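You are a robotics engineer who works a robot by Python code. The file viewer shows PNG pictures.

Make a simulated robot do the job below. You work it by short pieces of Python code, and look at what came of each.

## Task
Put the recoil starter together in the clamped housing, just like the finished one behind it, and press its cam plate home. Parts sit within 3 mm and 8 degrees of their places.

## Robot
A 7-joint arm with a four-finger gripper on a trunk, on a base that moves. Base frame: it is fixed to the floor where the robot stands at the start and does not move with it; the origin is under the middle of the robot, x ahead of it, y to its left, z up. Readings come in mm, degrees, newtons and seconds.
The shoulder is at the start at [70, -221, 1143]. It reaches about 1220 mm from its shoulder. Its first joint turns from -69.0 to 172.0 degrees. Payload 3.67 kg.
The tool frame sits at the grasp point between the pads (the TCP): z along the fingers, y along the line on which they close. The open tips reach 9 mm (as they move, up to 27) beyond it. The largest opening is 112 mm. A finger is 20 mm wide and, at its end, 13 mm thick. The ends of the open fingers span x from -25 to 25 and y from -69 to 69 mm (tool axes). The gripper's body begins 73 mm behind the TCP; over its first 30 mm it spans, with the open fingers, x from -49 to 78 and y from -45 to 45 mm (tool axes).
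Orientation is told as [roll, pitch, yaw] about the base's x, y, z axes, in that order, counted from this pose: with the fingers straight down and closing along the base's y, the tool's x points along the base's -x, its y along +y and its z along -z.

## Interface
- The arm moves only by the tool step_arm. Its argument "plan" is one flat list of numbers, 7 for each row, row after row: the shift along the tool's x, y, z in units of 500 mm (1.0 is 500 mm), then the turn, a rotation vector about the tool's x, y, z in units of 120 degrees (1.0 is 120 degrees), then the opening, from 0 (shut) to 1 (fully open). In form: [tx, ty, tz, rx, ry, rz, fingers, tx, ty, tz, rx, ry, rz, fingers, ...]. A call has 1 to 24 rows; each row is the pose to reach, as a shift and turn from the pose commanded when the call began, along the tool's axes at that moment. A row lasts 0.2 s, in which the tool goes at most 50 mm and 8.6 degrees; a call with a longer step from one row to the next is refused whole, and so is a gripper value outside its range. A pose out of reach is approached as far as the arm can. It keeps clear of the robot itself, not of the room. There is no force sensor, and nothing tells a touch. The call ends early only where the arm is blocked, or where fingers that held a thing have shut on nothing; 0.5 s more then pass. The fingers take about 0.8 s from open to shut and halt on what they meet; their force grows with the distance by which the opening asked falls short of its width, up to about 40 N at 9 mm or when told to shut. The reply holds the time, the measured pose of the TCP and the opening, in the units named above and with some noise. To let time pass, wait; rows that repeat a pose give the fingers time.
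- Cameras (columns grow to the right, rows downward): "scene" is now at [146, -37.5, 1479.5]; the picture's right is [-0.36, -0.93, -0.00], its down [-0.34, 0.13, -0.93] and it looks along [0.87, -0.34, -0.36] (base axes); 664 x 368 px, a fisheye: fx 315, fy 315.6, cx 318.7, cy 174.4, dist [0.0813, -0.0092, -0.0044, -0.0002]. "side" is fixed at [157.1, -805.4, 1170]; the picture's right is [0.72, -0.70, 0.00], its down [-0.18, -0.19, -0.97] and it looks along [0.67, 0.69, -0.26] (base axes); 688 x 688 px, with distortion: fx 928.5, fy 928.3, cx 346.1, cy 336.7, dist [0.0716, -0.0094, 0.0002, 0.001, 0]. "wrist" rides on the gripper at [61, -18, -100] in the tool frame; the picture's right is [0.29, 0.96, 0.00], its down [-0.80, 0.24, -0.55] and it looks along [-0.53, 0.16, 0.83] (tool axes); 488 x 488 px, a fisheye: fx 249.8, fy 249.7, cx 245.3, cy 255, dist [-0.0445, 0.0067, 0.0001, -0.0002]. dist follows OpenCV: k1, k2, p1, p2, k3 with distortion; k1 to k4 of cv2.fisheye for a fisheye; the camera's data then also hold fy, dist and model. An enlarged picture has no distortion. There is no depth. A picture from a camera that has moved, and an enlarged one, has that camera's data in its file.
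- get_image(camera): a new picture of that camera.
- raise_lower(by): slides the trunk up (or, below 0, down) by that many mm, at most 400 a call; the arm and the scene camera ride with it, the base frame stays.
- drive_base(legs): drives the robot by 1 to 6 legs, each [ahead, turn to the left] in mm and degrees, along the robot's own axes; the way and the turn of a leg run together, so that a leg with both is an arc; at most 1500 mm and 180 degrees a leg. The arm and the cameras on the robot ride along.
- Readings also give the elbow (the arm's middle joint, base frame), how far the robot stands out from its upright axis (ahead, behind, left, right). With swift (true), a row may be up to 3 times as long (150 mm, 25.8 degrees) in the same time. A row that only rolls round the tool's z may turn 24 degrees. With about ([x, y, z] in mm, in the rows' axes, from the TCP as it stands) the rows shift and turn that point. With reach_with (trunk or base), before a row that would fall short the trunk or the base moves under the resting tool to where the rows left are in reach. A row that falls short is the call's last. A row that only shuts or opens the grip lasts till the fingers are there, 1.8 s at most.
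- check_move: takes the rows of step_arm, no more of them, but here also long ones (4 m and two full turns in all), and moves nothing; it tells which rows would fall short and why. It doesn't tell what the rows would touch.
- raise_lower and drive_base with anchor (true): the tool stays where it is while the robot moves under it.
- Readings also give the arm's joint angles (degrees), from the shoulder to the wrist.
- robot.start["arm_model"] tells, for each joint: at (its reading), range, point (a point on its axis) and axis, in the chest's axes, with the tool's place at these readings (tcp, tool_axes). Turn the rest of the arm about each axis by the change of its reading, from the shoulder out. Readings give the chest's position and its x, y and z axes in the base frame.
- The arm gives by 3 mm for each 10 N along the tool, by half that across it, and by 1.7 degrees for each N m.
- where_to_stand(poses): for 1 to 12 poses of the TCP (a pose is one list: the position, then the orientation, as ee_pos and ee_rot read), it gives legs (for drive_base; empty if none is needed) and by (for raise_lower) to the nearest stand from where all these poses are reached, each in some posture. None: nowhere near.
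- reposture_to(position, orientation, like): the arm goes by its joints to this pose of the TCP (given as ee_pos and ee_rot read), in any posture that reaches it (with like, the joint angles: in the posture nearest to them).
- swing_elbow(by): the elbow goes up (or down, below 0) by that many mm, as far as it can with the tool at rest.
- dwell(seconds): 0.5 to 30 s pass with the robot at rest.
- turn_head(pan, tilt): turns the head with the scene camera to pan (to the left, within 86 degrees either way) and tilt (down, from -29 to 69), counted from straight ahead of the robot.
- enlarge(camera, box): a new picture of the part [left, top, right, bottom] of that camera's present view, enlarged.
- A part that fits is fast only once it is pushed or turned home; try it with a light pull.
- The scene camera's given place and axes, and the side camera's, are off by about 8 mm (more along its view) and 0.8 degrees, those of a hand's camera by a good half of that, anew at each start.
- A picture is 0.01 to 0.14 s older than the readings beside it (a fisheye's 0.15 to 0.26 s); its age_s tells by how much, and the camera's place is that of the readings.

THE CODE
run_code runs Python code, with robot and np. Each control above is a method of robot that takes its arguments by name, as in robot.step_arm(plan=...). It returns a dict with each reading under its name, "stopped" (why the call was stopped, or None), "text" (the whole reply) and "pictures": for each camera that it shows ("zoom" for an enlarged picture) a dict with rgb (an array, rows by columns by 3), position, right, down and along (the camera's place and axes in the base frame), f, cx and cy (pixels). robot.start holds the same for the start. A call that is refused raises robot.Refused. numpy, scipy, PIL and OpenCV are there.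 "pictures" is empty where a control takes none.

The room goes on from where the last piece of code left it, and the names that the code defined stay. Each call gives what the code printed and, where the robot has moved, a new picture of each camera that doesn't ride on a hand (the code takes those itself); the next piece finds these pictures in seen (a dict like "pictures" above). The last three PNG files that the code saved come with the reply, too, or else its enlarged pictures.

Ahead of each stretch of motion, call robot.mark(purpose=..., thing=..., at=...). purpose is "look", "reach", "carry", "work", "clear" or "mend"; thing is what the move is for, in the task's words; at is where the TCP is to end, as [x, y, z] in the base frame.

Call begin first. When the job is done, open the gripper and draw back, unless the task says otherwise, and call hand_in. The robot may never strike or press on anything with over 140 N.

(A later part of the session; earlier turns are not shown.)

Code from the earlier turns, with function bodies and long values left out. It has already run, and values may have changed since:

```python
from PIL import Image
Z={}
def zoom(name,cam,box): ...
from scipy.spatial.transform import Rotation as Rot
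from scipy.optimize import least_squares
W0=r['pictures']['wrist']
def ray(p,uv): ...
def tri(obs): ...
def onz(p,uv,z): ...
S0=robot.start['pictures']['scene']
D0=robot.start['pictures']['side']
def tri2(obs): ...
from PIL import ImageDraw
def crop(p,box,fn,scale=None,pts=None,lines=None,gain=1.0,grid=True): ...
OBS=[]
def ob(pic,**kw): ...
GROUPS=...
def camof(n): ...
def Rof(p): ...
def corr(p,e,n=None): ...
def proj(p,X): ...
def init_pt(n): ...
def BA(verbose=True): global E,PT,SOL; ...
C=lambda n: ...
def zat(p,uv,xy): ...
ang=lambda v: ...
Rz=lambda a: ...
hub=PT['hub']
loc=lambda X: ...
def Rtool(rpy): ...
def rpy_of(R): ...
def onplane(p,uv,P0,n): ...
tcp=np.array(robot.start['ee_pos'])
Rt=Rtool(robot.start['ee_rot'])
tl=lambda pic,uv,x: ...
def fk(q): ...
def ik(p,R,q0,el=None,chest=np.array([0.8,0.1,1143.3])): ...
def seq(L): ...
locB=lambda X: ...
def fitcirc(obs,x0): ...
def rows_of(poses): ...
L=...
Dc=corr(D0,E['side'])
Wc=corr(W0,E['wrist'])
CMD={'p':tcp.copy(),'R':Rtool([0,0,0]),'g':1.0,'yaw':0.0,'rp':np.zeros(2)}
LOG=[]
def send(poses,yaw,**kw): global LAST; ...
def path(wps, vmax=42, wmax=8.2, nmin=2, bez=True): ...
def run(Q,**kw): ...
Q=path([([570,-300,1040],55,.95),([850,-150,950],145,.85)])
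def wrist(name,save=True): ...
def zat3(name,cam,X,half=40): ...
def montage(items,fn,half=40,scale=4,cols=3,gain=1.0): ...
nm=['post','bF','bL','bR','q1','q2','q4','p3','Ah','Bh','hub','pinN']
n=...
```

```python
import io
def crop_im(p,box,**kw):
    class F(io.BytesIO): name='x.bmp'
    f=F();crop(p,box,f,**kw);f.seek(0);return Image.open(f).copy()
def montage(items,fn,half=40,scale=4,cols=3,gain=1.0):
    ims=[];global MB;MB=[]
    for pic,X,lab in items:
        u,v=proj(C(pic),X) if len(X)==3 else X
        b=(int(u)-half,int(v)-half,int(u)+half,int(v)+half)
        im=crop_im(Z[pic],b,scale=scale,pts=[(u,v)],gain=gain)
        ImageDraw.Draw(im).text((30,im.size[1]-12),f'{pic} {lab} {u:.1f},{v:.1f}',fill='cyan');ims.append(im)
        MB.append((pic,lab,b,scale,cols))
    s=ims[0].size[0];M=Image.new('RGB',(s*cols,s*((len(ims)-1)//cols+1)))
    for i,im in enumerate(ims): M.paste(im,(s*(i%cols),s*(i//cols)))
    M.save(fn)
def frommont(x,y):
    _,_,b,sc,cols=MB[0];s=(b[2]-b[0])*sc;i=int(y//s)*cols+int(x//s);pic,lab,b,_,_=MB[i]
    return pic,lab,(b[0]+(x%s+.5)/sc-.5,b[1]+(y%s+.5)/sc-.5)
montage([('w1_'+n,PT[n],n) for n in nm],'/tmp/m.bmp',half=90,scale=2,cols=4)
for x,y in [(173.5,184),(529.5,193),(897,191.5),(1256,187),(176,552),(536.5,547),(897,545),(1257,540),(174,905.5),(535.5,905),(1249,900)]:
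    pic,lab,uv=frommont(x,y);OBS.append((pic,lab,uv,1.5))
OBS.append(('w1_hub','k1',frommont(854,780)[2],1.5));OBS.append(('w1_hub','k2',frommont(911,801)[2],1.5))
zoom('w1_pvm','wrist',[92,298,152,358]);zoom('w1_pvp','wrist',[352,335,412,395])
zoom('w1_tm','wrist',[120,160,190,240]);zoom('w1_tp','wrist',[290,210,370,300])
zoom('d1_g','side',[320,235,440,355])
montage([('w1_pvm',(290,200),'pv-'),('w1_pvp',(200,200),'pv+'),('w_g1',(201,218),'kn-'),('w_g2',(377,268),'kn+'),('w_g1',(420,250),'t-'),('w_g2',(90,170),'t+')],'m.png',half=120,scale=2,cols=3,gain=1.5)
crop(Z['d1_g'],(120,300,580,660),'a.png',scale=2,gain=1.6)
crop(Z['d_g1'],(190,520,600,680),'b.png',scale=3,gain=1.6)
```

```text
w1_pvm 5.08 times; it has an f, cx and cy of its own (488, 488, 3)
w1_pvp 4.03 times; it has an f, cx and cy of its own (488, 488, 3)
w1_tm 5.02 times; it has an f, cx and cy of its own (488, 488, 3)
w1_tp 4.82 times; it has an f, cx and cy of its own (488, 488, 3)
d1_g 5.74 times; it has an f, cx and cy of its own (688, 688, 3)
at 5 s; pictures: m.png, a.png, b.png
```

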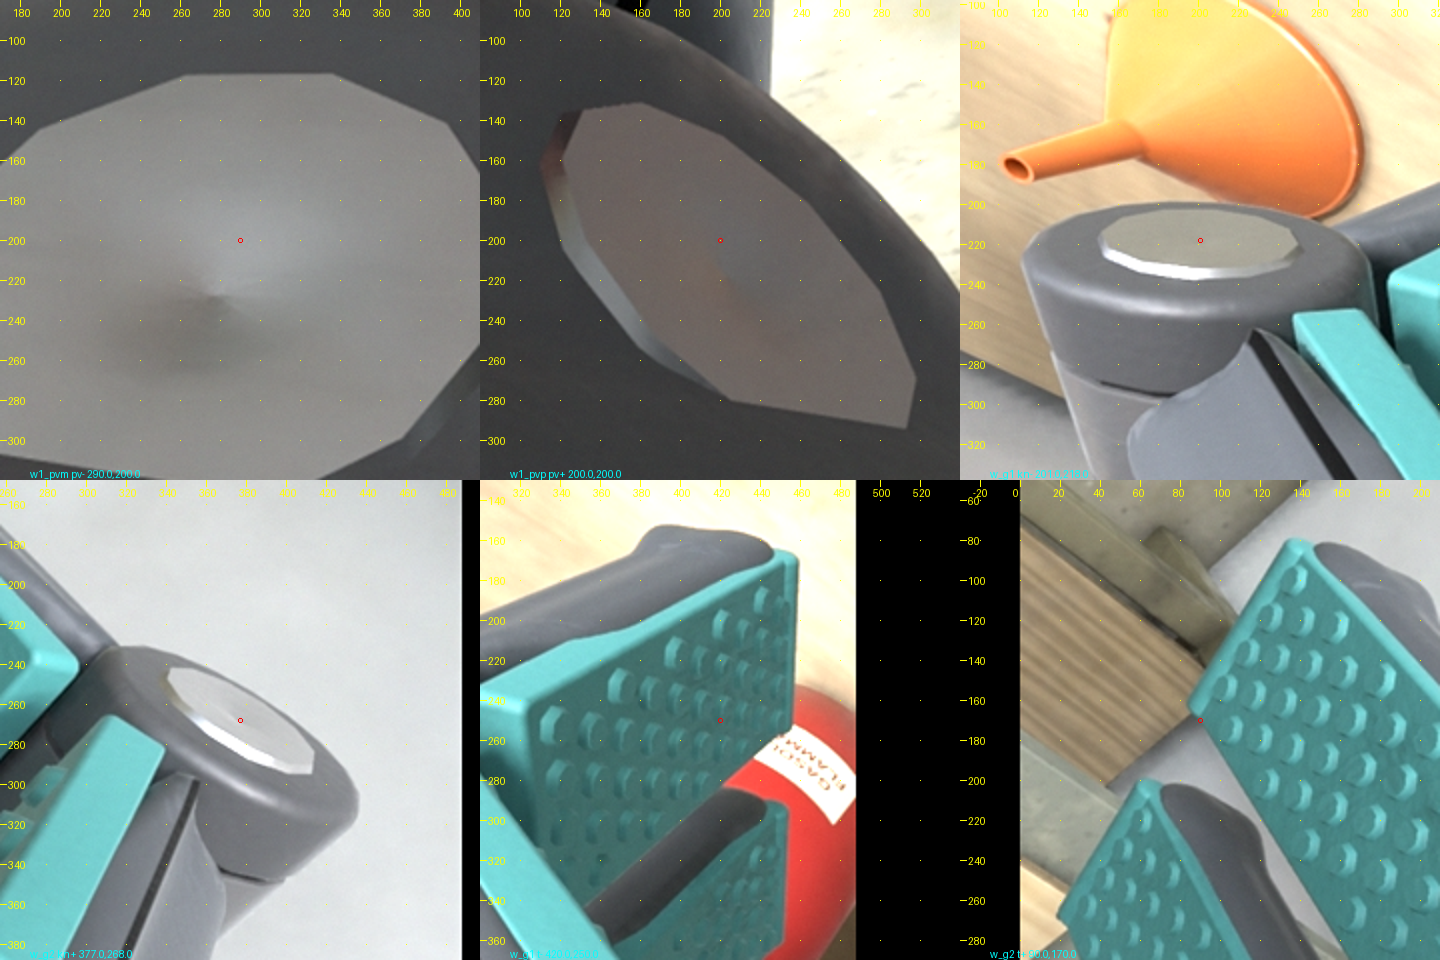

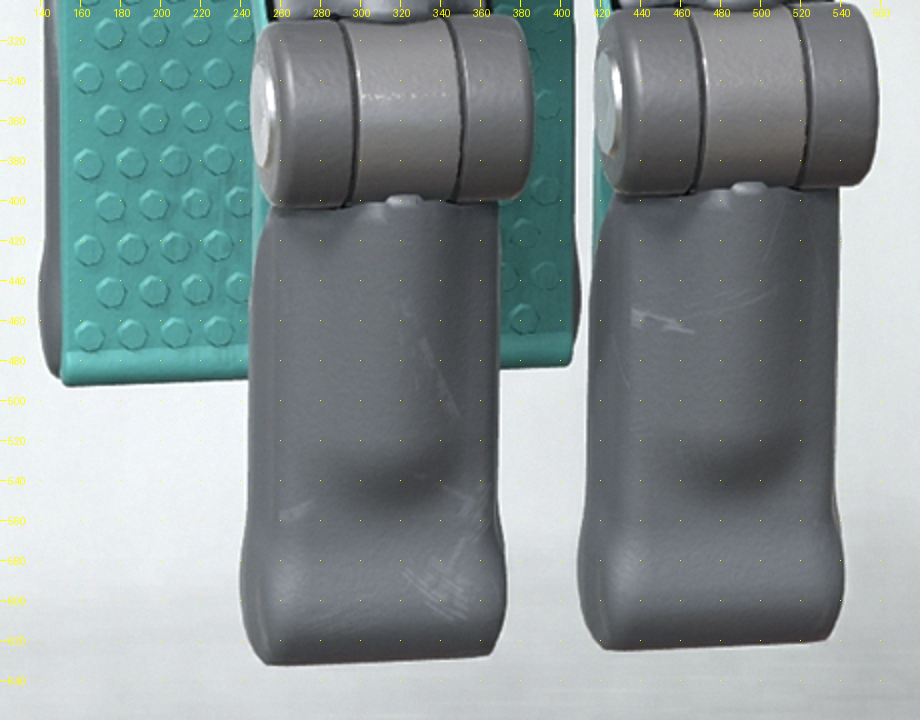

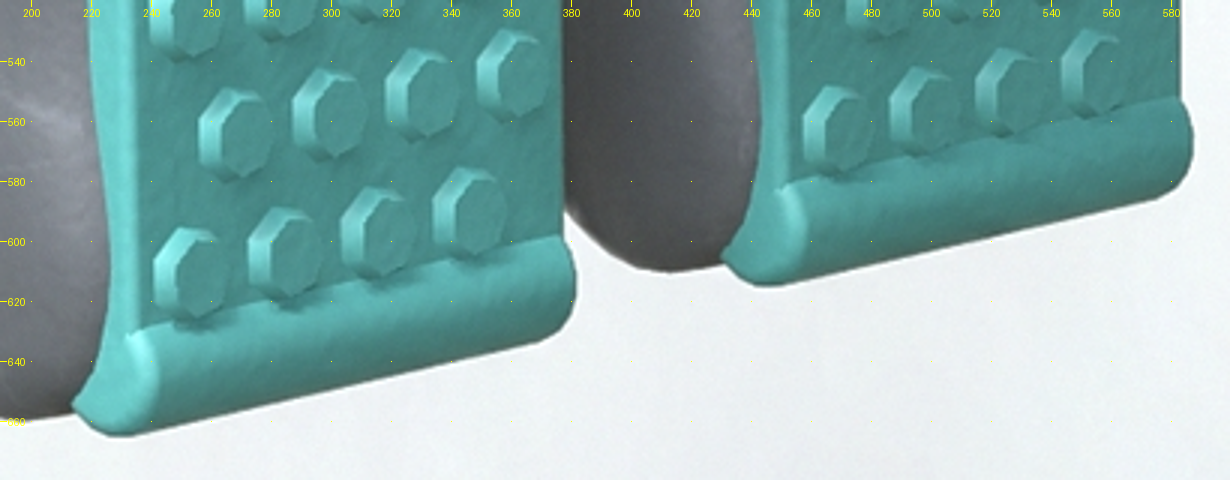

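```python
import re
from scipy.sparse import lil_matrix
POSE={0:dict(p=np.array(robot.start['ee_pos']),rpy=robot.start['ee_rot'],g=112.,cmd=tcp.copy(),cam=W0)}
def newpose(k):
    POSE[k]=dict(p=np.array(LAST['ee_pos']),rpy=LAST['ee_rot'],g=LAST['finger_gap'],cmd=CMD['p'].copy(),cmdR=CMD['R'].copy(),cam=robot.get_image(camera='wrist')['pictures']['wrist'])
newpose(1)
def poseof(pic):
    m=re.match(r'[a-z](\d*)',pic);return int(m.group(1) or 0)
TOBS=[]
def tob(pic,name,uv,s=1.5): TOBS.append((pic,name,uv,s))
for a in [('d_g1','kn++',(129,135)),('d_g2','kn+-',(272,164)),('d_g3','pv++',(157,131)),('d_g3','pv+-',(355,141)),
  ('d_g1','lo++',(227,648),2),('d_g1','li++',(366,616),3),('d_g1','li-+',(443,598),2),('d_g1','lo-+',(572,569),3),('d_g2','lo+-',(153,637),3),
  ('d1_g','lo--',(152,484)),('d1_g','lo+-',(405,474)),('d1_g','kn-+',(250.5,357)),
  ('w1_pvm','pv+-',(277.5,227),3),('w1_pvp','pv++',(203,206),4),('w_g1','kn+-',(202,216)),('w_g2','kn++',(376.5,264.5)),
  ('w_g2','lo++',(142,84.5),2),('w_g2','li++',(91,165),2.5),('w_g2','li-+',(67,203.5),2),('w_g2','lo-+',(24,268),2.5),('w_g1','lo+-',(450,168),2.5),('w_g1','li--',(447,291),2.5)]: tob(*a)
G0=np.array([27,28.5,-75.6,27,69,55,24.5,5.5,57,46.])
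def toolpt(name,g,G):
    sx=1 if name[2]=='+' else -1;sy=1 if name[3]=='+' else -1
    apv,ypv,zpv,akn,ykn,L,xo,xi,yl,dzl=G
    dy=(112-g)/2;zk=zpv+np.sqrt(L*L-(ykn-dy-ypv)**2)
    t=name[:2]
    if t=='pv': return np.array([sx*apv,sy*ypv,zpv])
    if t=='kn': return np.array([sx*akn,sy*(ykn-dy),zk])
    return np.array([sx*(xo if t=='lo' else xi),sy*(yl-dy),zk+dzl])
MR0=Rof(dict(right=[0.2872,0.9579,0],down=[-0.7975,0.2388,-0.554],along=[-0.5306,0.1596,0.8325]));MP0=np.array([61.3,-18.1,-99.3])
rv=lambda v:Rot.from_rotvec(np.radians(v)).as_matrix()
def wcam(p,T,m):
    R=T[1]@MR0@rv(m[3:]);q=dict(p);q.update(position=T[0]+T[1]@(MP0+MR0@m[:3]),right=R[:,0],down=R[:,1],along=R[:,2]);return q
TP={};G=G0.copy();E['wrist']=np.zeros(6);DP={}
def C(n):
    if n[0]=='w':
        k=poseof(n);return wcam(Z[n],TP[k] if k in TP else (POSE[k]['p'],Rtool(POSE[k]['rpy'])),E['wrist'])
    return corr(Z[n],E[camof(n)])
EXTRA=[]
def BA(verbose=True,show=None):
    global E,PT,SOL,TP,G,DP
    names=sorted({o[1] for o in OBS});ks=sorted(POSE);cams=['scene','side','wrist']
    o1=28+6*len(ks)
    def unpack(x):
        return {c:x[6*i:6*i+6] for i,c in enumerate(cams)},x[18:28],{k:x[28+6*i:34+6*i] for i,k in enumerate(ks)},{n:x[o1+3*i:o1+3+3*i] for i,n in enumerate(names)}
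    RK={k:Rtool(POSE[k]['rpy']) for k in ks}
    mk=lambda dp:{k:(POSE[k]['p']+dp[k][:3],rv(dp[k][3:])@RK[k]) for k in ks}
    pics={o[0] for o in OBS+TOBS}
    def res(x):
        e,G_,dp,P=unpack(x);T=mk(dp);r=[]
        Cc={k:(wcam(Z[k],T[poseof(k)],e['wrist']) if k[0]=='w' else corr(Z[k],e[camof(k)])) for k in pics}
        for pic,n,uv,s in OBS: r+=list((proj(Cc[pic],P[n])-uv)/s/0.7)
        for pic,n,uv,s in TOBS:
            k=poseof(pic);r+=list((proj(Cc[pic],T[k][0]+T[k][1]@toolpt(n,POSE[k]['g'],G_))-uv)/s/0.7)
        for g in GROUPS:
            for n in g[1:]: r.append((P[n][2]-P[g[0]][2])/0.05)
        for c in cams: r+=list(e[c]/((0.55 if c=='wrist' else 1)*np.array([5,5,8,.5,.5,.5])))
        for k in ks: r+=list(dp[k]/np.array([.5,.5,.5,.12,.12,.12]))
        r+=list((G_-G0)/3);r.append((toolpt('lo++',112,G_)[2]-7.4)/.5);r.append((G_[5]-55)/.5)
        for f in EXTRA: r+=list(f(P))
        return np.array(r)
    x0=np.r_[np.concatenate([E[c] for c in cams]),G,np.concatenate([DP.get(k,np.zeros(6)) for k in ks]),np.concatenate([PT[n] if n in PT else init_pt(n) for n in names])]
    s=least_squares(res,x0,method='lm');SOL=s
    E,G,DP,PT=unpack(s.x);TP.update(mk(DP))
    Es,Gs,Ds,Ps=unpack(np.sqrt(np.diag(np.linalg.inv(s.jac.T@s.jac))))
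    print('cost',s.cost,len(s.fun)-len(s.x),E,'sd',Es['wrist'],'G',G,'DP',DP)
    for n in (show or names): print(n,PT[n],Ps[n])
    rr=s.fun[:2*len(OBS+TOBS)].reshape(-1,2)
    for o,q in zip(OBS+TOBS,rr):
        if np.abs(q).max()>2: print(o,q*.7*o[3])
BA()
```

```text
cost 51.94012613165214 123 {'scene': array([-7.32,  2.54, 11.56,  0.41, -0.55,  0.  ]), 'side': array([-0.62, -4.  ,  1.55,  0.42,  0.44,  0.1 ]), 'wrist': array([ 1.86,  1.19, -3.73,  0.23,  0.06,  0.2 ])} sd [0.16 0.33 0.52 0.08 0.06 0.05] G [ 25.97  28.25 -78.08  26.3   69.22  55.78  24.66   5.32  57.75  47.74] DP {0: array([-0.1 ,  0.01, -0.35,  0.01,  0.07, -0.07]), 1: array([ 0.03, -0.08,  0.35,  0.06,  0.03,  0.16])}
Ah [ 793.73 -344.21  817.73] [0.46 0.45 0.69]
Bh [ 739.71 -390.92  817.73] [0.44 0.45 0.69]
bF [ 796.26 -161.26  838.26] [0.47 0.47 0.68]
bL [ 953.69 -134.53  838.26] [0.62 0.57 0.68]
bR [ 898.42 -283.84  838.27] [0.53 0.48 0.68]
ck [ 854.64 -399.29  839.36] [0.78 0.54 0.86]
hub [949.64   0.89 848.55] [0.73 0.75 0.72]
k1 [961.49  -5.61 848.56] [0.71 0.73 0.72]
k2 [957.61 -10.06 848.55] [0.7  0.72 0.72]
mk [1097.05 -320.6   853.72] [0.99 0.67 0.77]
mp [1119.46 -347.    842.44] [1.07 0.7  0.8 ]
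p1 [901.83  96.3  808.54] [0.77 0.88 0.75]
p2 [850.53 -40.65 808.55] [0.62 0.66 0.75]
p3 [997.08 -94.69 808.53] [0.74 0.66 0.75]
pinF [968.79  23.52 846.54] [0.78 0.79 0.73]
pinN [930.21 -22.12 846.54] [0.66 0.69 0.72]
post [ 882.78 -193.24  856.12] [0.51 0.48 0.68]
q1 [ 747.95 -289.21  808.84] [0.44 0.43 0.69]
q2 [ 702.28 -411.91  808.85] [0.44 0.46 0.69]
q3 [ 881.51 -478.32  808.84] [0.76 0.73 0.69]
q4 [ 926.78 -355.6   808.84] [0.64 0.56 0.69]
sl1 [ 832.   -372.81  825.37] [0.53 0.49 0.71]
sl2 [ 876.51 -425.65  825.37] [0.61 0.53 0.71]
('s_hous', 'bL', (144.5, 193), 1.0) [0.22 1.56]
('d_g3', 'pv++', (157, 131), 1.5) [ 3.78 -1.78]
('w1_pvm', 'pv+-', (277.5, 227), 3) [ 0.27 -4.62]
('w1_pvp', 'pv++', (203, 206), 4) [0.97 7.72]
at 5 s; pictures: none, as the robot has not moved
```

```python
hub=PT['hub'];pa=ang(PT['pinF']-PT['pinN']);print(pa)
robot.mark(purpose='reach',thing='pulley (rope reel) of the recoil starter',at=[hub[0],hub[1],867])
Q=path([([hub[0]-12,hub[1]-18,940],198,.5),([hub[0],hub[1]-1.0,893],208.7,50/112)])
print(len(Q));r=run(Q);newpose(2);wrist('w2')
```

```text
49.7900008909532
10
t 7.6 stop None cmd [949.64  -0.11 893.  ] 208.7 ee [948.9, 2.8, 892.0] [-0.4, -0.1, -151.1] gap 49.0 q [117.1, -18.7, -4.7, 58.7, -164.8, 58.5, -22.3] el [526.1, -57.9, 1334.3] chest [0.7, 0.1, 1143.3]
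[ 61.36 -16.98 -98.99] [ 62.23 -19.41 -98.  ]
at 8 s; pictures: scene, side, w2.png
```

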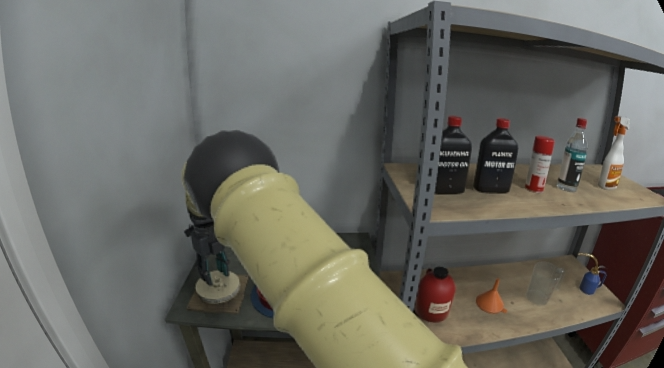

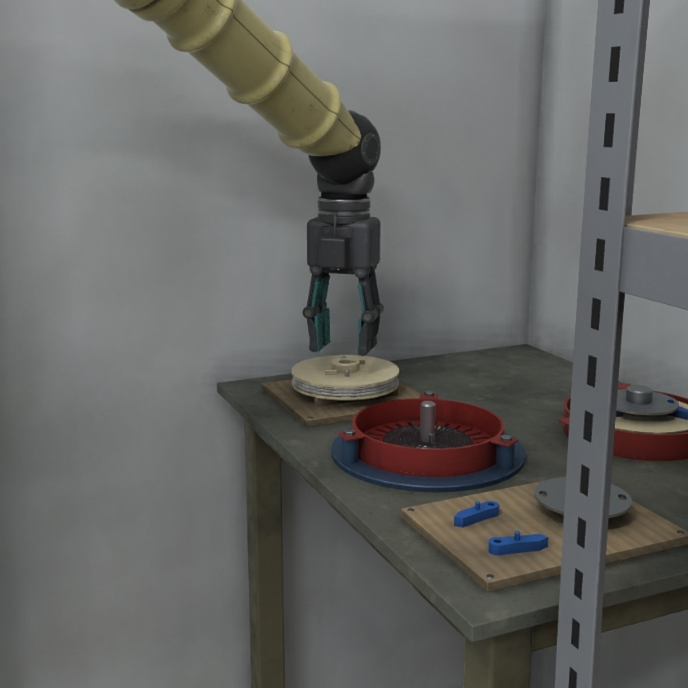

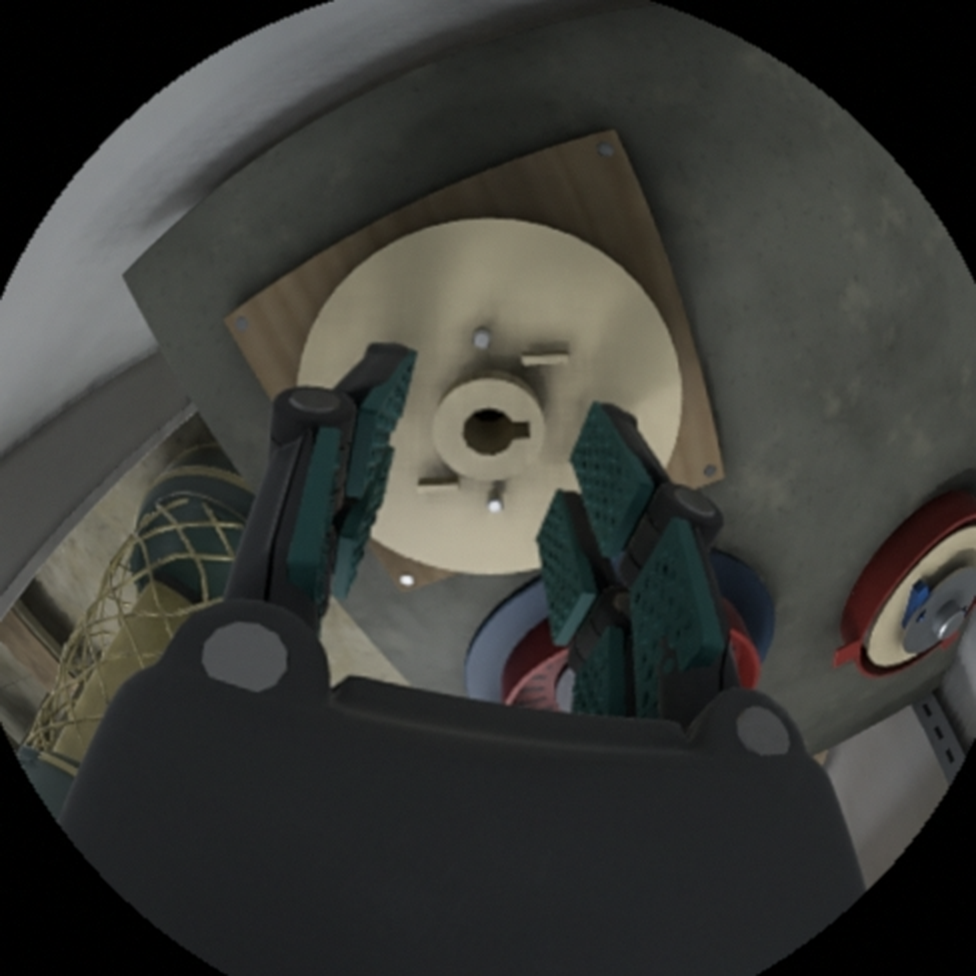

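```python
def zoom(name,cam,box):
    r=robot.enlarge(camera=cam,box=box); Z[name]=r['pictures']['zoom']; return Z[name]
def zw(name,X,half=40):
    k=poseof(name);Z['w%d'%k]=POSE[k]['cam'];u,v=proj(C('w%d'%k),X)
    return zoom(name,'wrist',[int(max(0,u-half)),int(max(0,v-half)),int(min(488,u+half)),int(min(488,v+half))])
def zd(name,X,half=57):
    u,v=proj(corr(D0,E['side']),X);return zoom(name,'side',[int(max(0,u-half)),int(max(0,v-half)),int(min(688,u+half)),int(min(688,v+half))])
nm=['p1','p2','p3','pinN','pinF','k1']
for n in nm: zw('w2_'+n,PT[n],30)
zw('w2_hub',PT['hub'],40)
zd('d2_g',PT['hub']+[0,0,35])
TP[2]=(POSE[2]['p'],Rtool(POSE[2]['rpy']))
tw=lambda k,n:TP[k][0]+TP[k][1]@toolpt(n,POSE[k]['g'],G)
zw('w2_kp',tw(2,'kn++'),40);zw('w2_km',tw(2,'kn+-'),40)
montage([('w2_'+n,PT[n],n) for n in nm]+[('w2_kp',tw(2,'kn++'),'kn++'),('w2_km',tw(2,'kn+-'),'kn+-')]+[('d2_g',tw(2,n),n) for n in ['kn-+','kn--','lo-+','lo--']],'m.png',half=90,scale=2,cols=4,gain=1.4)
crop(Z['w2_hub'],(0,0,488,488),'a.png',scale=2,gain=1.6,pts=[proj(C('w2_hub'),PT['hub'])])
zoom('w2_model','wrist',[420,255,488,340])
crop(Z['w2_model'],(0,0,488,488),'b.png',scale=2,gain=1.6)
```

```text
at 8 s; pictures: m.png, a.png, b.png
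```

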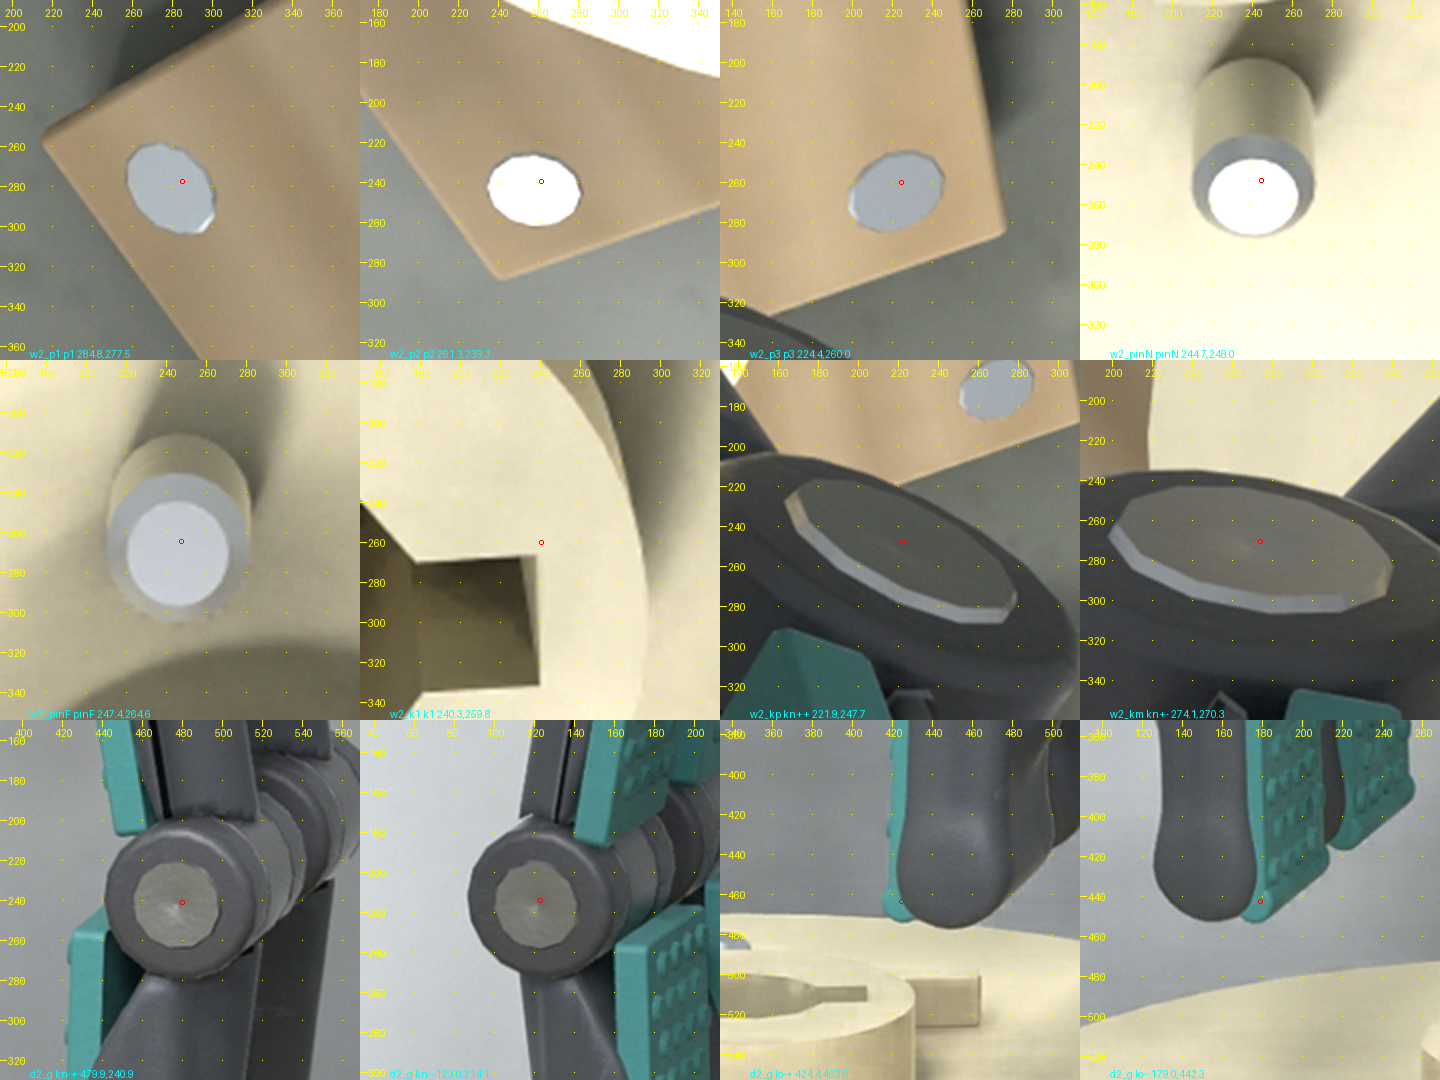

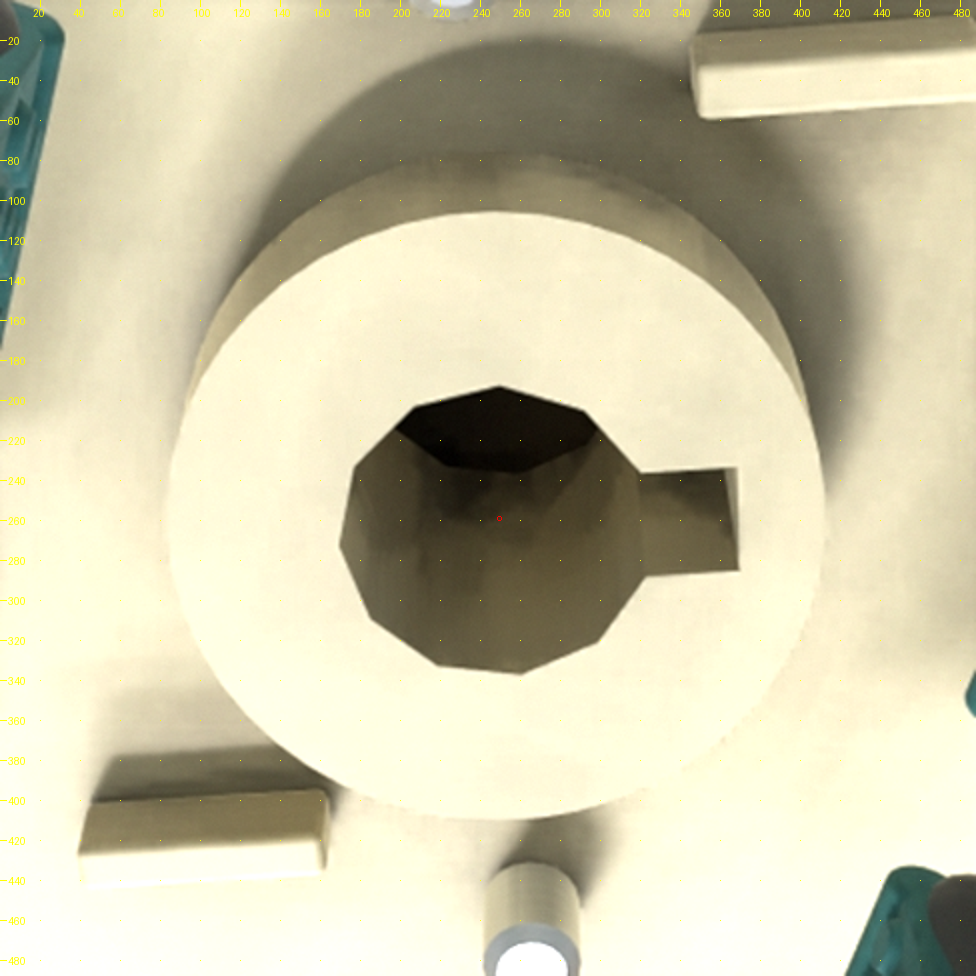

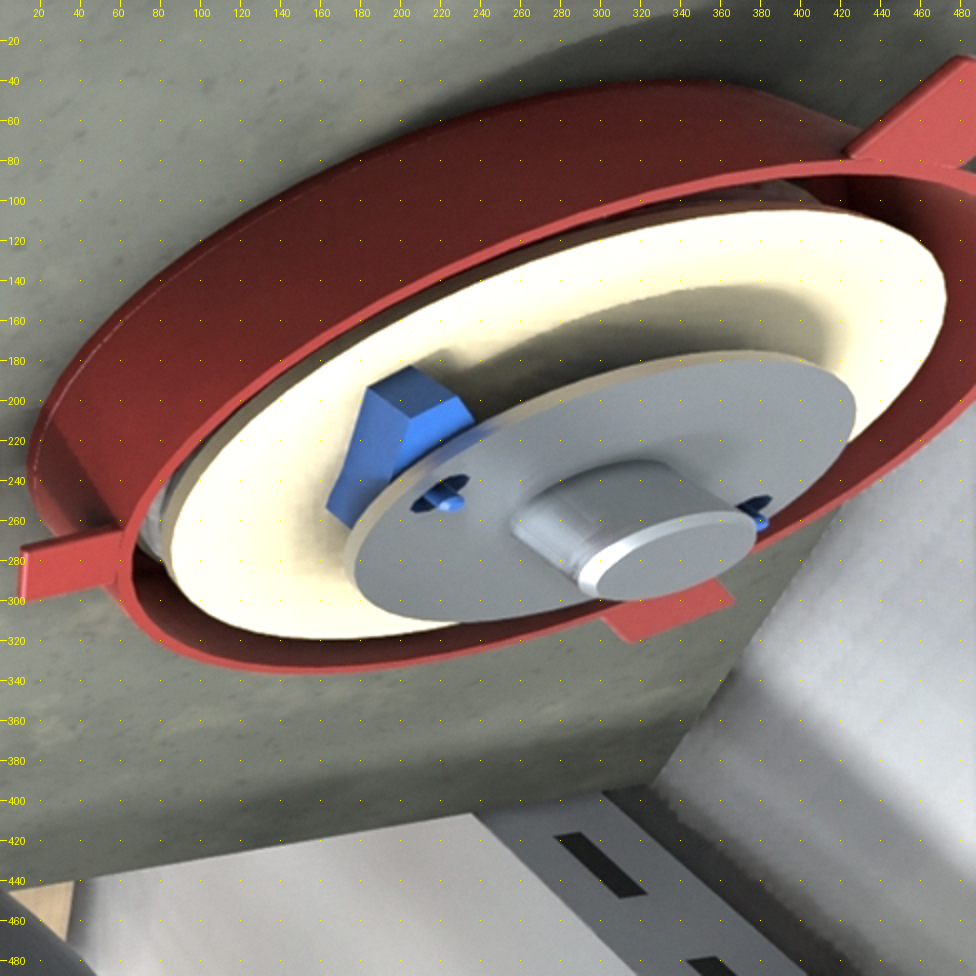

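```python
def addm(L,s=1.5):
    for x,y in L:
        pic,lab,uv=frommont(x,y)
        (TOBS if lab[:2] in('kn','lo','li','pv') and len(lab)==4 else OBS).append((pic,lab,uv,s))
addm([(170.5,188),(534,190),(896.5,191.5),(1253.5,197),(177.5,553.5),(537,554),(907,544),(1253,541),(176,904),(534.5,903.5),(899,904),(1256,905)])
OBS.append(('w2_k1','k2',frommont(540,686)[2],1.5))
bore=np.array([(640,473),(585,411),(499,386),(414,407),(355,467),(339,545),(371,619),(438,666),(521,675),(598,642),(646,577)])/2-.25
c=C('w2_hub');B=np.array([onz(c,uv,PT['hub'][2]) for uv in bore]);
def circ(B):
    s=least_squares(lambda x:np.linalg.norm(B[:,:2]-x[:2],axis=1)-x[2],np.r_[B[:,:2].mean(0),8]);return s.x,np.abs(s.fun).max()
cc=circ(B);print(cc)
OBS.append(('w2_hub','hub',tuple(proj(c,np.r_[cc[0][:2],PT['hub'][2]])),1))
OBS.append(('w2_model','mk',(337.5,279),2))
BA(show=['hub','post','pinF','pinN','k1','k2','p1'])
print(TP[2][0],rpy_of(TP[2][1]),TP[2][1].T@(PT['hub']-TP[2][0]),ang(PT['pinF']-PT['pinN']),np.linalg.norm(PT['pinF']-PT['pinN']))
for k in TP: print(k,TP[k][0]-POSE[k]['cmd'],rpy_of(TP[k][1]))
```

```text
(array([948.78,   0.32,   8.68]), np.float64(0.024535271608220555))
cost 69.68525355372415 153 {'scene': array([-7.33,  1.8 , 10.89,  0.38, -0.54,  0.  ]), 'side': array([-0.4 , -3.98,  0.82,  0.43,  0.43,  0.12]), 'wrist': array([ 1.76,  1.16, -3.84,  0.24,  0.14,  0.21])} sd [0.12 0.32 0.44 0.07 0.05 0.04] G [ 25.96  28.36 -78.1   26.33  69.39  55.81  24.71   5.31  57.89  47.8 ] DP {0: array([-0.14, -0.34, -0.24, -0.  ,  0.08, -0.14]), 1: array([-0.06, -0.17,  0.5 ,  0.15,  0.05,  0.13]), 2: array([ 0.14,  0.44, -0.27, -0.16, -0.12, -0.02])}
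hub [949.32   0.75 848.73] [0.4  0.4  0.61]
post [ 882.7  -193.38  856.2 ] [0.34 0.34 0.6 ]
pinF [968.81  23.65 846.71] [0.42 0.41 0.61]
pinN [929.93 -22.11 846.71] [0.39 0.38 0.61]
k1 [961.44  -5.52 848.73] [0.41 0.4  0.61]
k2 [957.42 -10.16 848.73] [0.4  0.39 0.61]
p1 [901.78  96.55 808.67] [0.45 0.46 0.62]
('s_hous', 'bL', (144.5, 193), 1.0) [0.26 1.58]
('d_g3', 'pv++', (157, 131), 1.5) [ 3.54 -1.54]
('w1_pvm', 'pv+-', (277.5, 227), 3) [-1.01 -4.2 ]
('w1_pvp', 'pv++', (203, 206), 4) [1.66 7.63]
('d2_g', 'kn-+', (476.75, 241.75), 1.5) [2.26 0.15]
[949.04   3.24 891.73] [  -0.2    -0.07 -151.12] [-0.9   2.46 43.  ] 49.65312712184066 60.04060995440562
0 [-0.14 -0.34 -0.24] [-0.1   0.08 -0.04]
1 [0.24 1.53 0.1 ] [  0.11  -0.03 144.93]
2 [-0.6   3.35 -1.27] [  -0.2    -0.07 -151.12]
at 8 s; pictures: none, as the robot has not moved
```

```python
def rel(d,dyaw=0,g=None,vmax=15,nmin=2,**kw):
    return run(path([(CMD['p']+np.array(d,float),CMD['yaw']+dyaw,CMD['g'] if g is None else g)],vmax=vmax,nmin=nmin),**kw)
robot.mark(purpose='reach',thing='pulley (rope reel) of the recoil starter',at=[949.3,0.8,867])
r=rel([0.3,-2.2,-24.7],g=44/112,vmax=12);newpose(3)
TP[3]=(POSE[3]['p'],Rtool(POSE[3]['rpy']))
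zd('d3_g',PT['hub']+[0,0,10])
nm=['p1','pinN','pinF','k1']
for n in nm: zw('w3_'+n,PT[n],30)
montage([('w3_'+n,PT[n],n) for n in nm]+[('d3_g',tw(3,n),n) for n in ['kn-+','kn--','lo-+','lo--']],'m.png',half=90,scale=2,cols=4,gain=1.3)
crop(Z['d3_g'],(0,0,688,688),'a.png',scale=1,grid=False)
```

```text
t 9.0 stop None cmd [949.94  -2.31 868.3 ] 208.7 ee [950.1, -1.6, 867.3] [0.1, 0.2, -151.0] gap 42.7 q [115.4, -20.0, -7.6, 58.9, -161.6, 56.9, -24.1] el [529.4, -46.6, 1321.3] chest [1.0, 0.3, 1143.4]
at 9 s; pictures: scene, side, m.png, a.png
```

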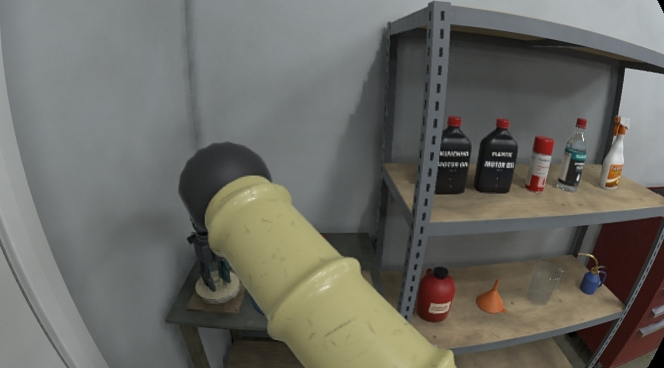

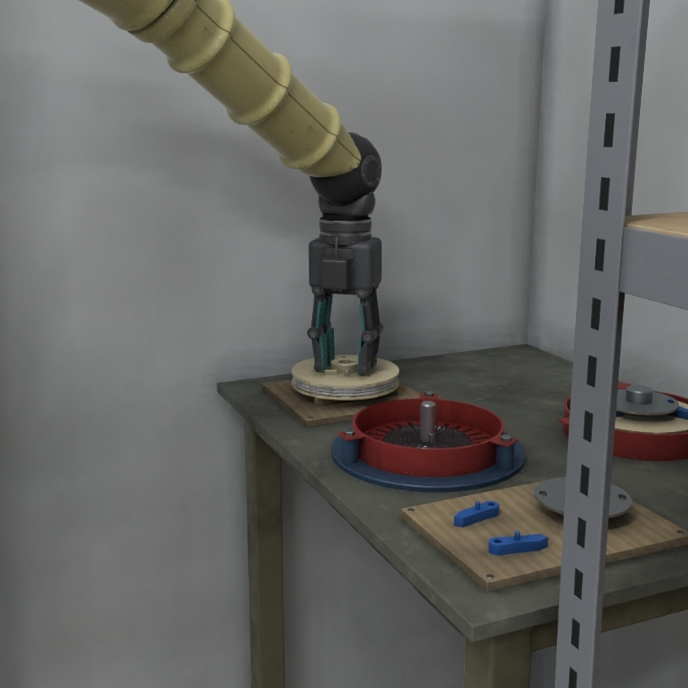

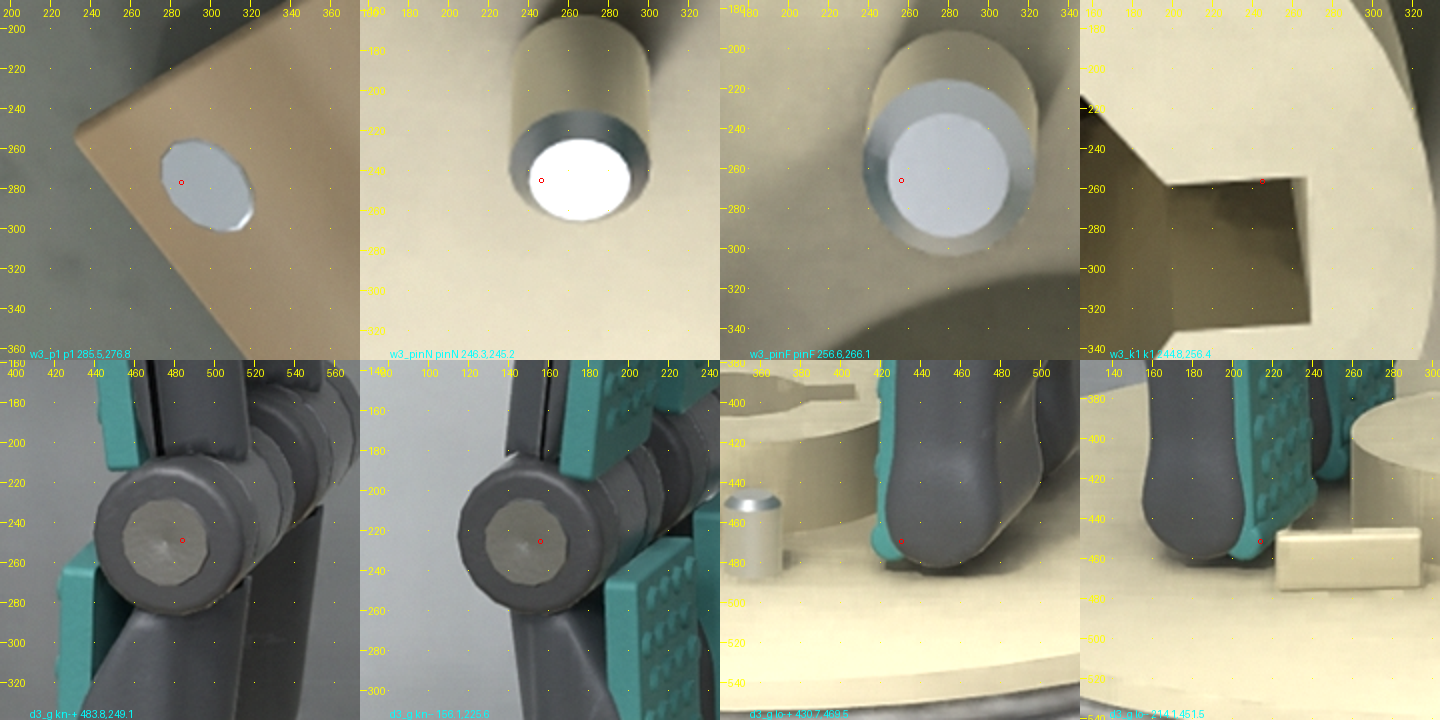

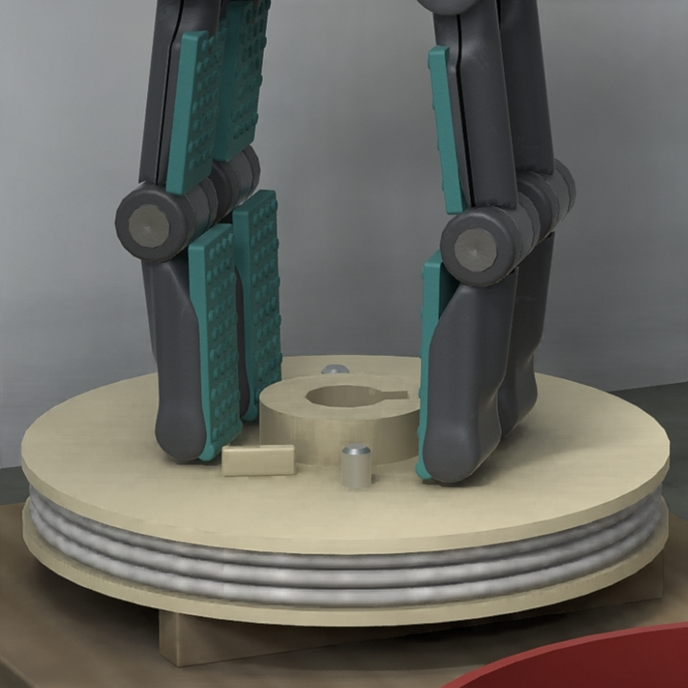

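```python
addm([(207.5,185),(580,180),(948,175.5),(1307,177),(166,542),(526.5,542),(886,541),(1244,542)])
OBS.append(('w3_k1','k2',frommont(1312,323)[2],1.5))
import inspect
def BA(verbose=True,show=None):
    global E,PT,SOL,TP,G,DP
    names=sorted({o[1] for o in OBS});ks=sorted({poseof(o[0]) for o in OBS+TOBS}&set(POSE));cams=['scene','side','wrist']
    o1=28+6*len(ks)
    def unpack(x):
        return {c:x[6*i:6*i+6] for i,c in enumerate(cams)},x[18:28],{k:x[28+6*i:34+6*i] for i,k in enumerate(ks)},{n:x[o1+3*i:o1+3+3*i] for i,n in enumerate(names)}
    RK={k:Rtool(POSE[k]['rpy']) for k in ks}
    mk=lambda dp:{k:(POSE[k]['p']+dp[k][:3],rv(dp[k][3:])@RK[k]) for k in ks}
    pics={o[0] for o in OBS+TOBS}
    def res(x):
        e,G_,dp,P=unpack(x);T=mk(dp);r=[]
        Cc={k:(wcam(Z[k],T[poseof(k)],e['wrist']) if k[0]=='w' else corr(Z[k],e[camof(k)])) for k in pics}
        for pic,n,uv,s in OBS: r+=list((proj(Cc[pic],P[n])-uv)/s/0.7)
        for pic,n,uv,s in TOBS:
            k=poseof(pic);r+=list((proj(Cc[pic],T[k][0]+T[k][1]@toolpt(n,POSE[k]['g'],G_))-uv)/s/0.7)
        for g in GROUPS:
            for n in g[1:]: r.append((P[n][2]-P[g[0]][2])/0.05)
        for c in cams: r+=list(e[c]/((0.55 if c=='wrist' else 1)*np.array([5,5,8,.5,.5,.5])))
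        for k in ks: r+=list(dp[k]/np.array([.8,.8,.8,.2,.2,.2]))
        r+=list((G_-G0)/3);r.append((toolpt('lo++',112,G_)[2]-7.4)/.5);r.append((G_[5]-55)/.5)
        for f in EXTRA: r+=list(f(P))
        return np.array(r)
    x0=np.r_[np.concatenate([E[c] for c in cams]),G,np.concatenate([DP.get(k,np.zeros(6)) for k in ks]),np.concatenate([PT[n] if n in PT else init_pt(n) for n in names])]
    s=least_squares(res,x0,method='lm');SOL=s
    E,G,DP,PT=unpack(s.x);TP.update(mk(DP))
    Es,Gs,Ds,Ps=unpack(np.sqrt(np.diag(np.linalg.inv(s.jac.T@s.jac))))
    print('cost',round(s.cost,1),len(s.fun)-len(s.x),E,'G',G)
    for n in (show or names): print(n,PT[n],Ps[n])
    rr=s.fun[:2*len(OBS+TOBS)].reshape(-1,2)
    for o,q in zip(OBS+TOBS,rr):
        if np.abs(q).max()>2.5: print(o,q*.7*o[3])
BA(show=['hub','post','pinF','pinN'])
print(TP[3][1].T@(PT['hub']-TP[3][0]))
for k in TP: print(k,TP[k][0],'vs cmd',TP[k][0]-POSE[k]['cmd'],'vs ee',DP[k],rpy_of(TP[k][1]),'cam',TP[k][1].T@(POSE[k]['cam']['position']-TP[k][0]))
```

```text
cost 68.8 171 {'scene': array([-7.22,  1.72, 10.52,  0.39, -0.52,  0.02]), 'side': array([-0.54, -3.89,  0.04,  0.43,  0.46,  0.13]), 'wrist': array([ 1.81,  1.17, -3.94,  0.24,  0.11,  0.22])} G [ 26.02  28.36 -78.18  26.37  69.41  55.86  24.73   5.31  57.92  47.85]
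hub [949.83   0.55 848.66] [0.49 0.48 0.66]
post [ 883.02 -193.73  856.15] [0.44 0.44 0.66]
pinF [969.36  23.47 846.65] [0.5  0.49 0.66]
pinN [930.39 -22.33 846.65] [0.47 0.47 0.66]
('d_g3', 'pv++', (157, 131), 1.5) [ 3.62 -1.55]
('w1_pvp', 'pv++', (203, 206), 4) [1.55 7.6 ]
[ 1.   -0.94 18.62]
0 [ 527.64 -510.73 1064.21] vs cmd [-0.26 -0.73 -0.19] vs ee [-0.26 -0.73 -0.19  0.01  0.07 -0.15] [-0.09  0.07 -0.05] cam [ 60.25 -17.28 -97.48]
1 [ 850.53 -148.82  950.14] vs cmd [0.53 1.18 0.14] vs ee [ 0.23 -0.52  0.54  0.16  0.05  0.12] [  0.1   -0.03 144.92] cam [ 61.21 -18.67 -99.73]
2 [949.56   3.06 891.66] vs cmd [-0.08  3.18 -1.34] vs ee [ 0.66  0.26 -0.34 -0.22 -0.1  -0.02] [  -0.15   -0.12 -151.12] cam [ 60.63 -16.67 -99.42]
3 [949.33  -0.79 867.27] vs cmd [-0.61  1.53 -1.03] vs ee [-0.77  0.81 -0.03  0.12 -0.03 -0.09] [   0.01    0.29 -151.09] cam [ 60.9  -16.53 -99.33]
at 9 s; pictures: none, as the robot has not moved
```

```python
p=CMD['p']+[0.5,1.3,0]
r=run(np.array([np.r_[p,CMD['yaw'],38/112],np.r_[p,CMD['yaw'],20/112]]))
newpose(4);TP[4]=(POSE[4]['p'],Rtool(POSE[4]['rpy']))
zd('d4_g',PT['hub']+[0,0,10]);zw('w4_hub',PT['hub'],70)
```

```text
t 9.7 stop None cmd [950.44  -1.01 868.3 ] 208.7 ee [949.8, 0.0, 867.0] [0.0, 0.2, -151.0] gap 33.4 q [115.3, -20.0, -7.6, 58.7, -161.6, 57.0, -24.1] el [531.0, -47.7, 1320.1] chest [0.9, 0.3, 1143.4]
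at 10 s; pictures: scene, side, 094_zoom.png, 095_zoom.png
```

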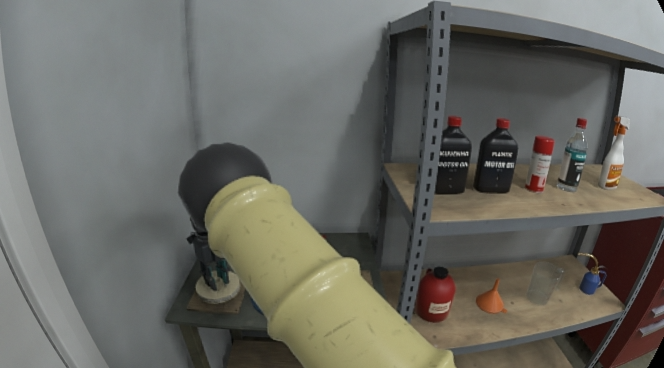

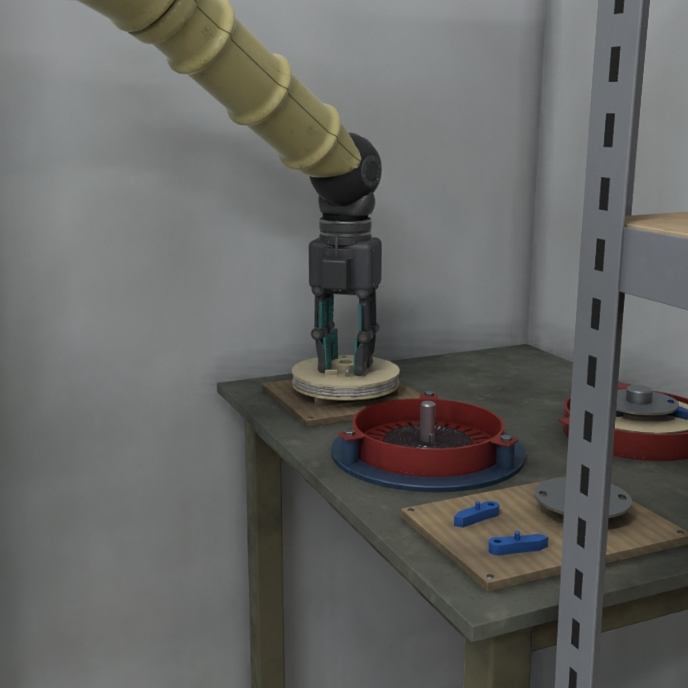

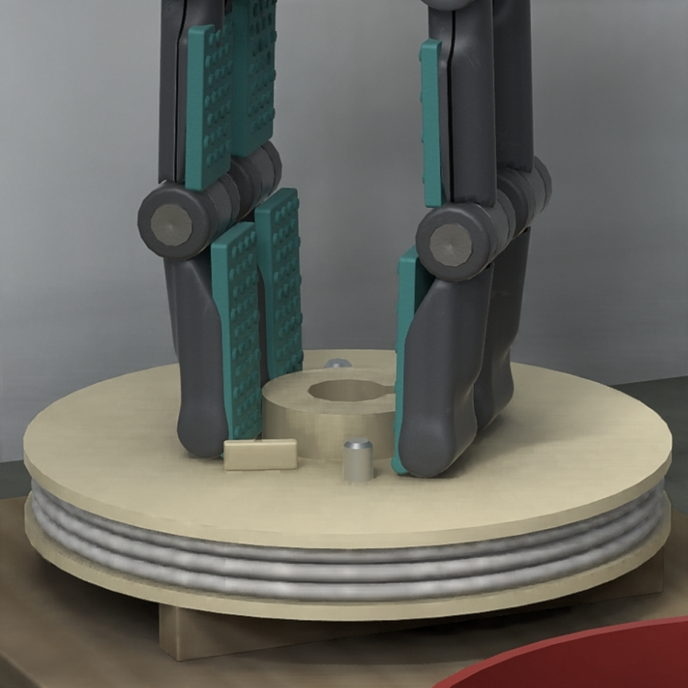

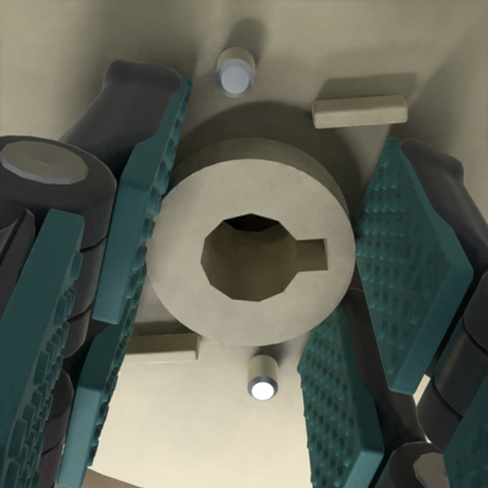

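```python
d=C('d_hous');s=C('s_hous');post=PT['post']
kt=tri([(d,(365.5,384.5)),(s,(369,307))]);kz=kt[0][2]
a=[onz(d,uv,kz)-post for uv in [(365.5,384.5),(384.5,381)]];b=[onz(s,uv,kz)-post for uv in [(369,307),(369,299)]]
print(kt,ang(a[0]+a[1]),ang(b[0]+b[1]),[ang(PT[n]-post) for n in ['bF','bL','bR']])
robot.mark(purpose='carry',thing='pulley onto the post in the clamped housing',at=[post[0],post[1],861])
p0=CMD['p'].copy();y0=CMD['yaw'];g=CMD['g']
Q=path([(p0+[0,0,30],y0,g),(p0+[-3,-10,62],y0-5,g),([post[0]+5,post[1]+14,930],y0-64,g),([post[0],post[1]-1.2,922],y0-69.2,g)],vmax=30,wmax=7)
print(len(Q));r=run(Q);newpose(5);TP[5]=(POSE[5]['p'],Rtool(POSE[5]['rpy']))
wrist('w5')
zd('d5_g',post+[0,0,15],70)
crop(Z['d5_g'],(0,0,688,688),'a.png',scale=1,grid=False)
```

```text
(array([ 876.76, -204.58,  824.55]), [0.2, 0.2]) -111.25499174524421 -109.04182703109247 [np.float64(159.6917374672469), np.float64(39.61240649399467), np.float64(-80.2384934567437)]
13
t 12.8 stop None cmd [ 883.02 -194.93  922.  ] 139.5 ee [882.4, -194.8, 922.0] [0.0, 0.1, 139.3] gap 33.4 q [125.4, -18.1, -21.1, 80.1, -145.1, 53.7, 20.0] el [497.9, -68.9, 1401.6] chest [0.9, 0.4, 1143.2]
[ 61.9  -19.33 -99.49] [ 61.24 -18.81 -99.6 ]
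at 13 s; pictures: scene, side, w5.png, a.png
```

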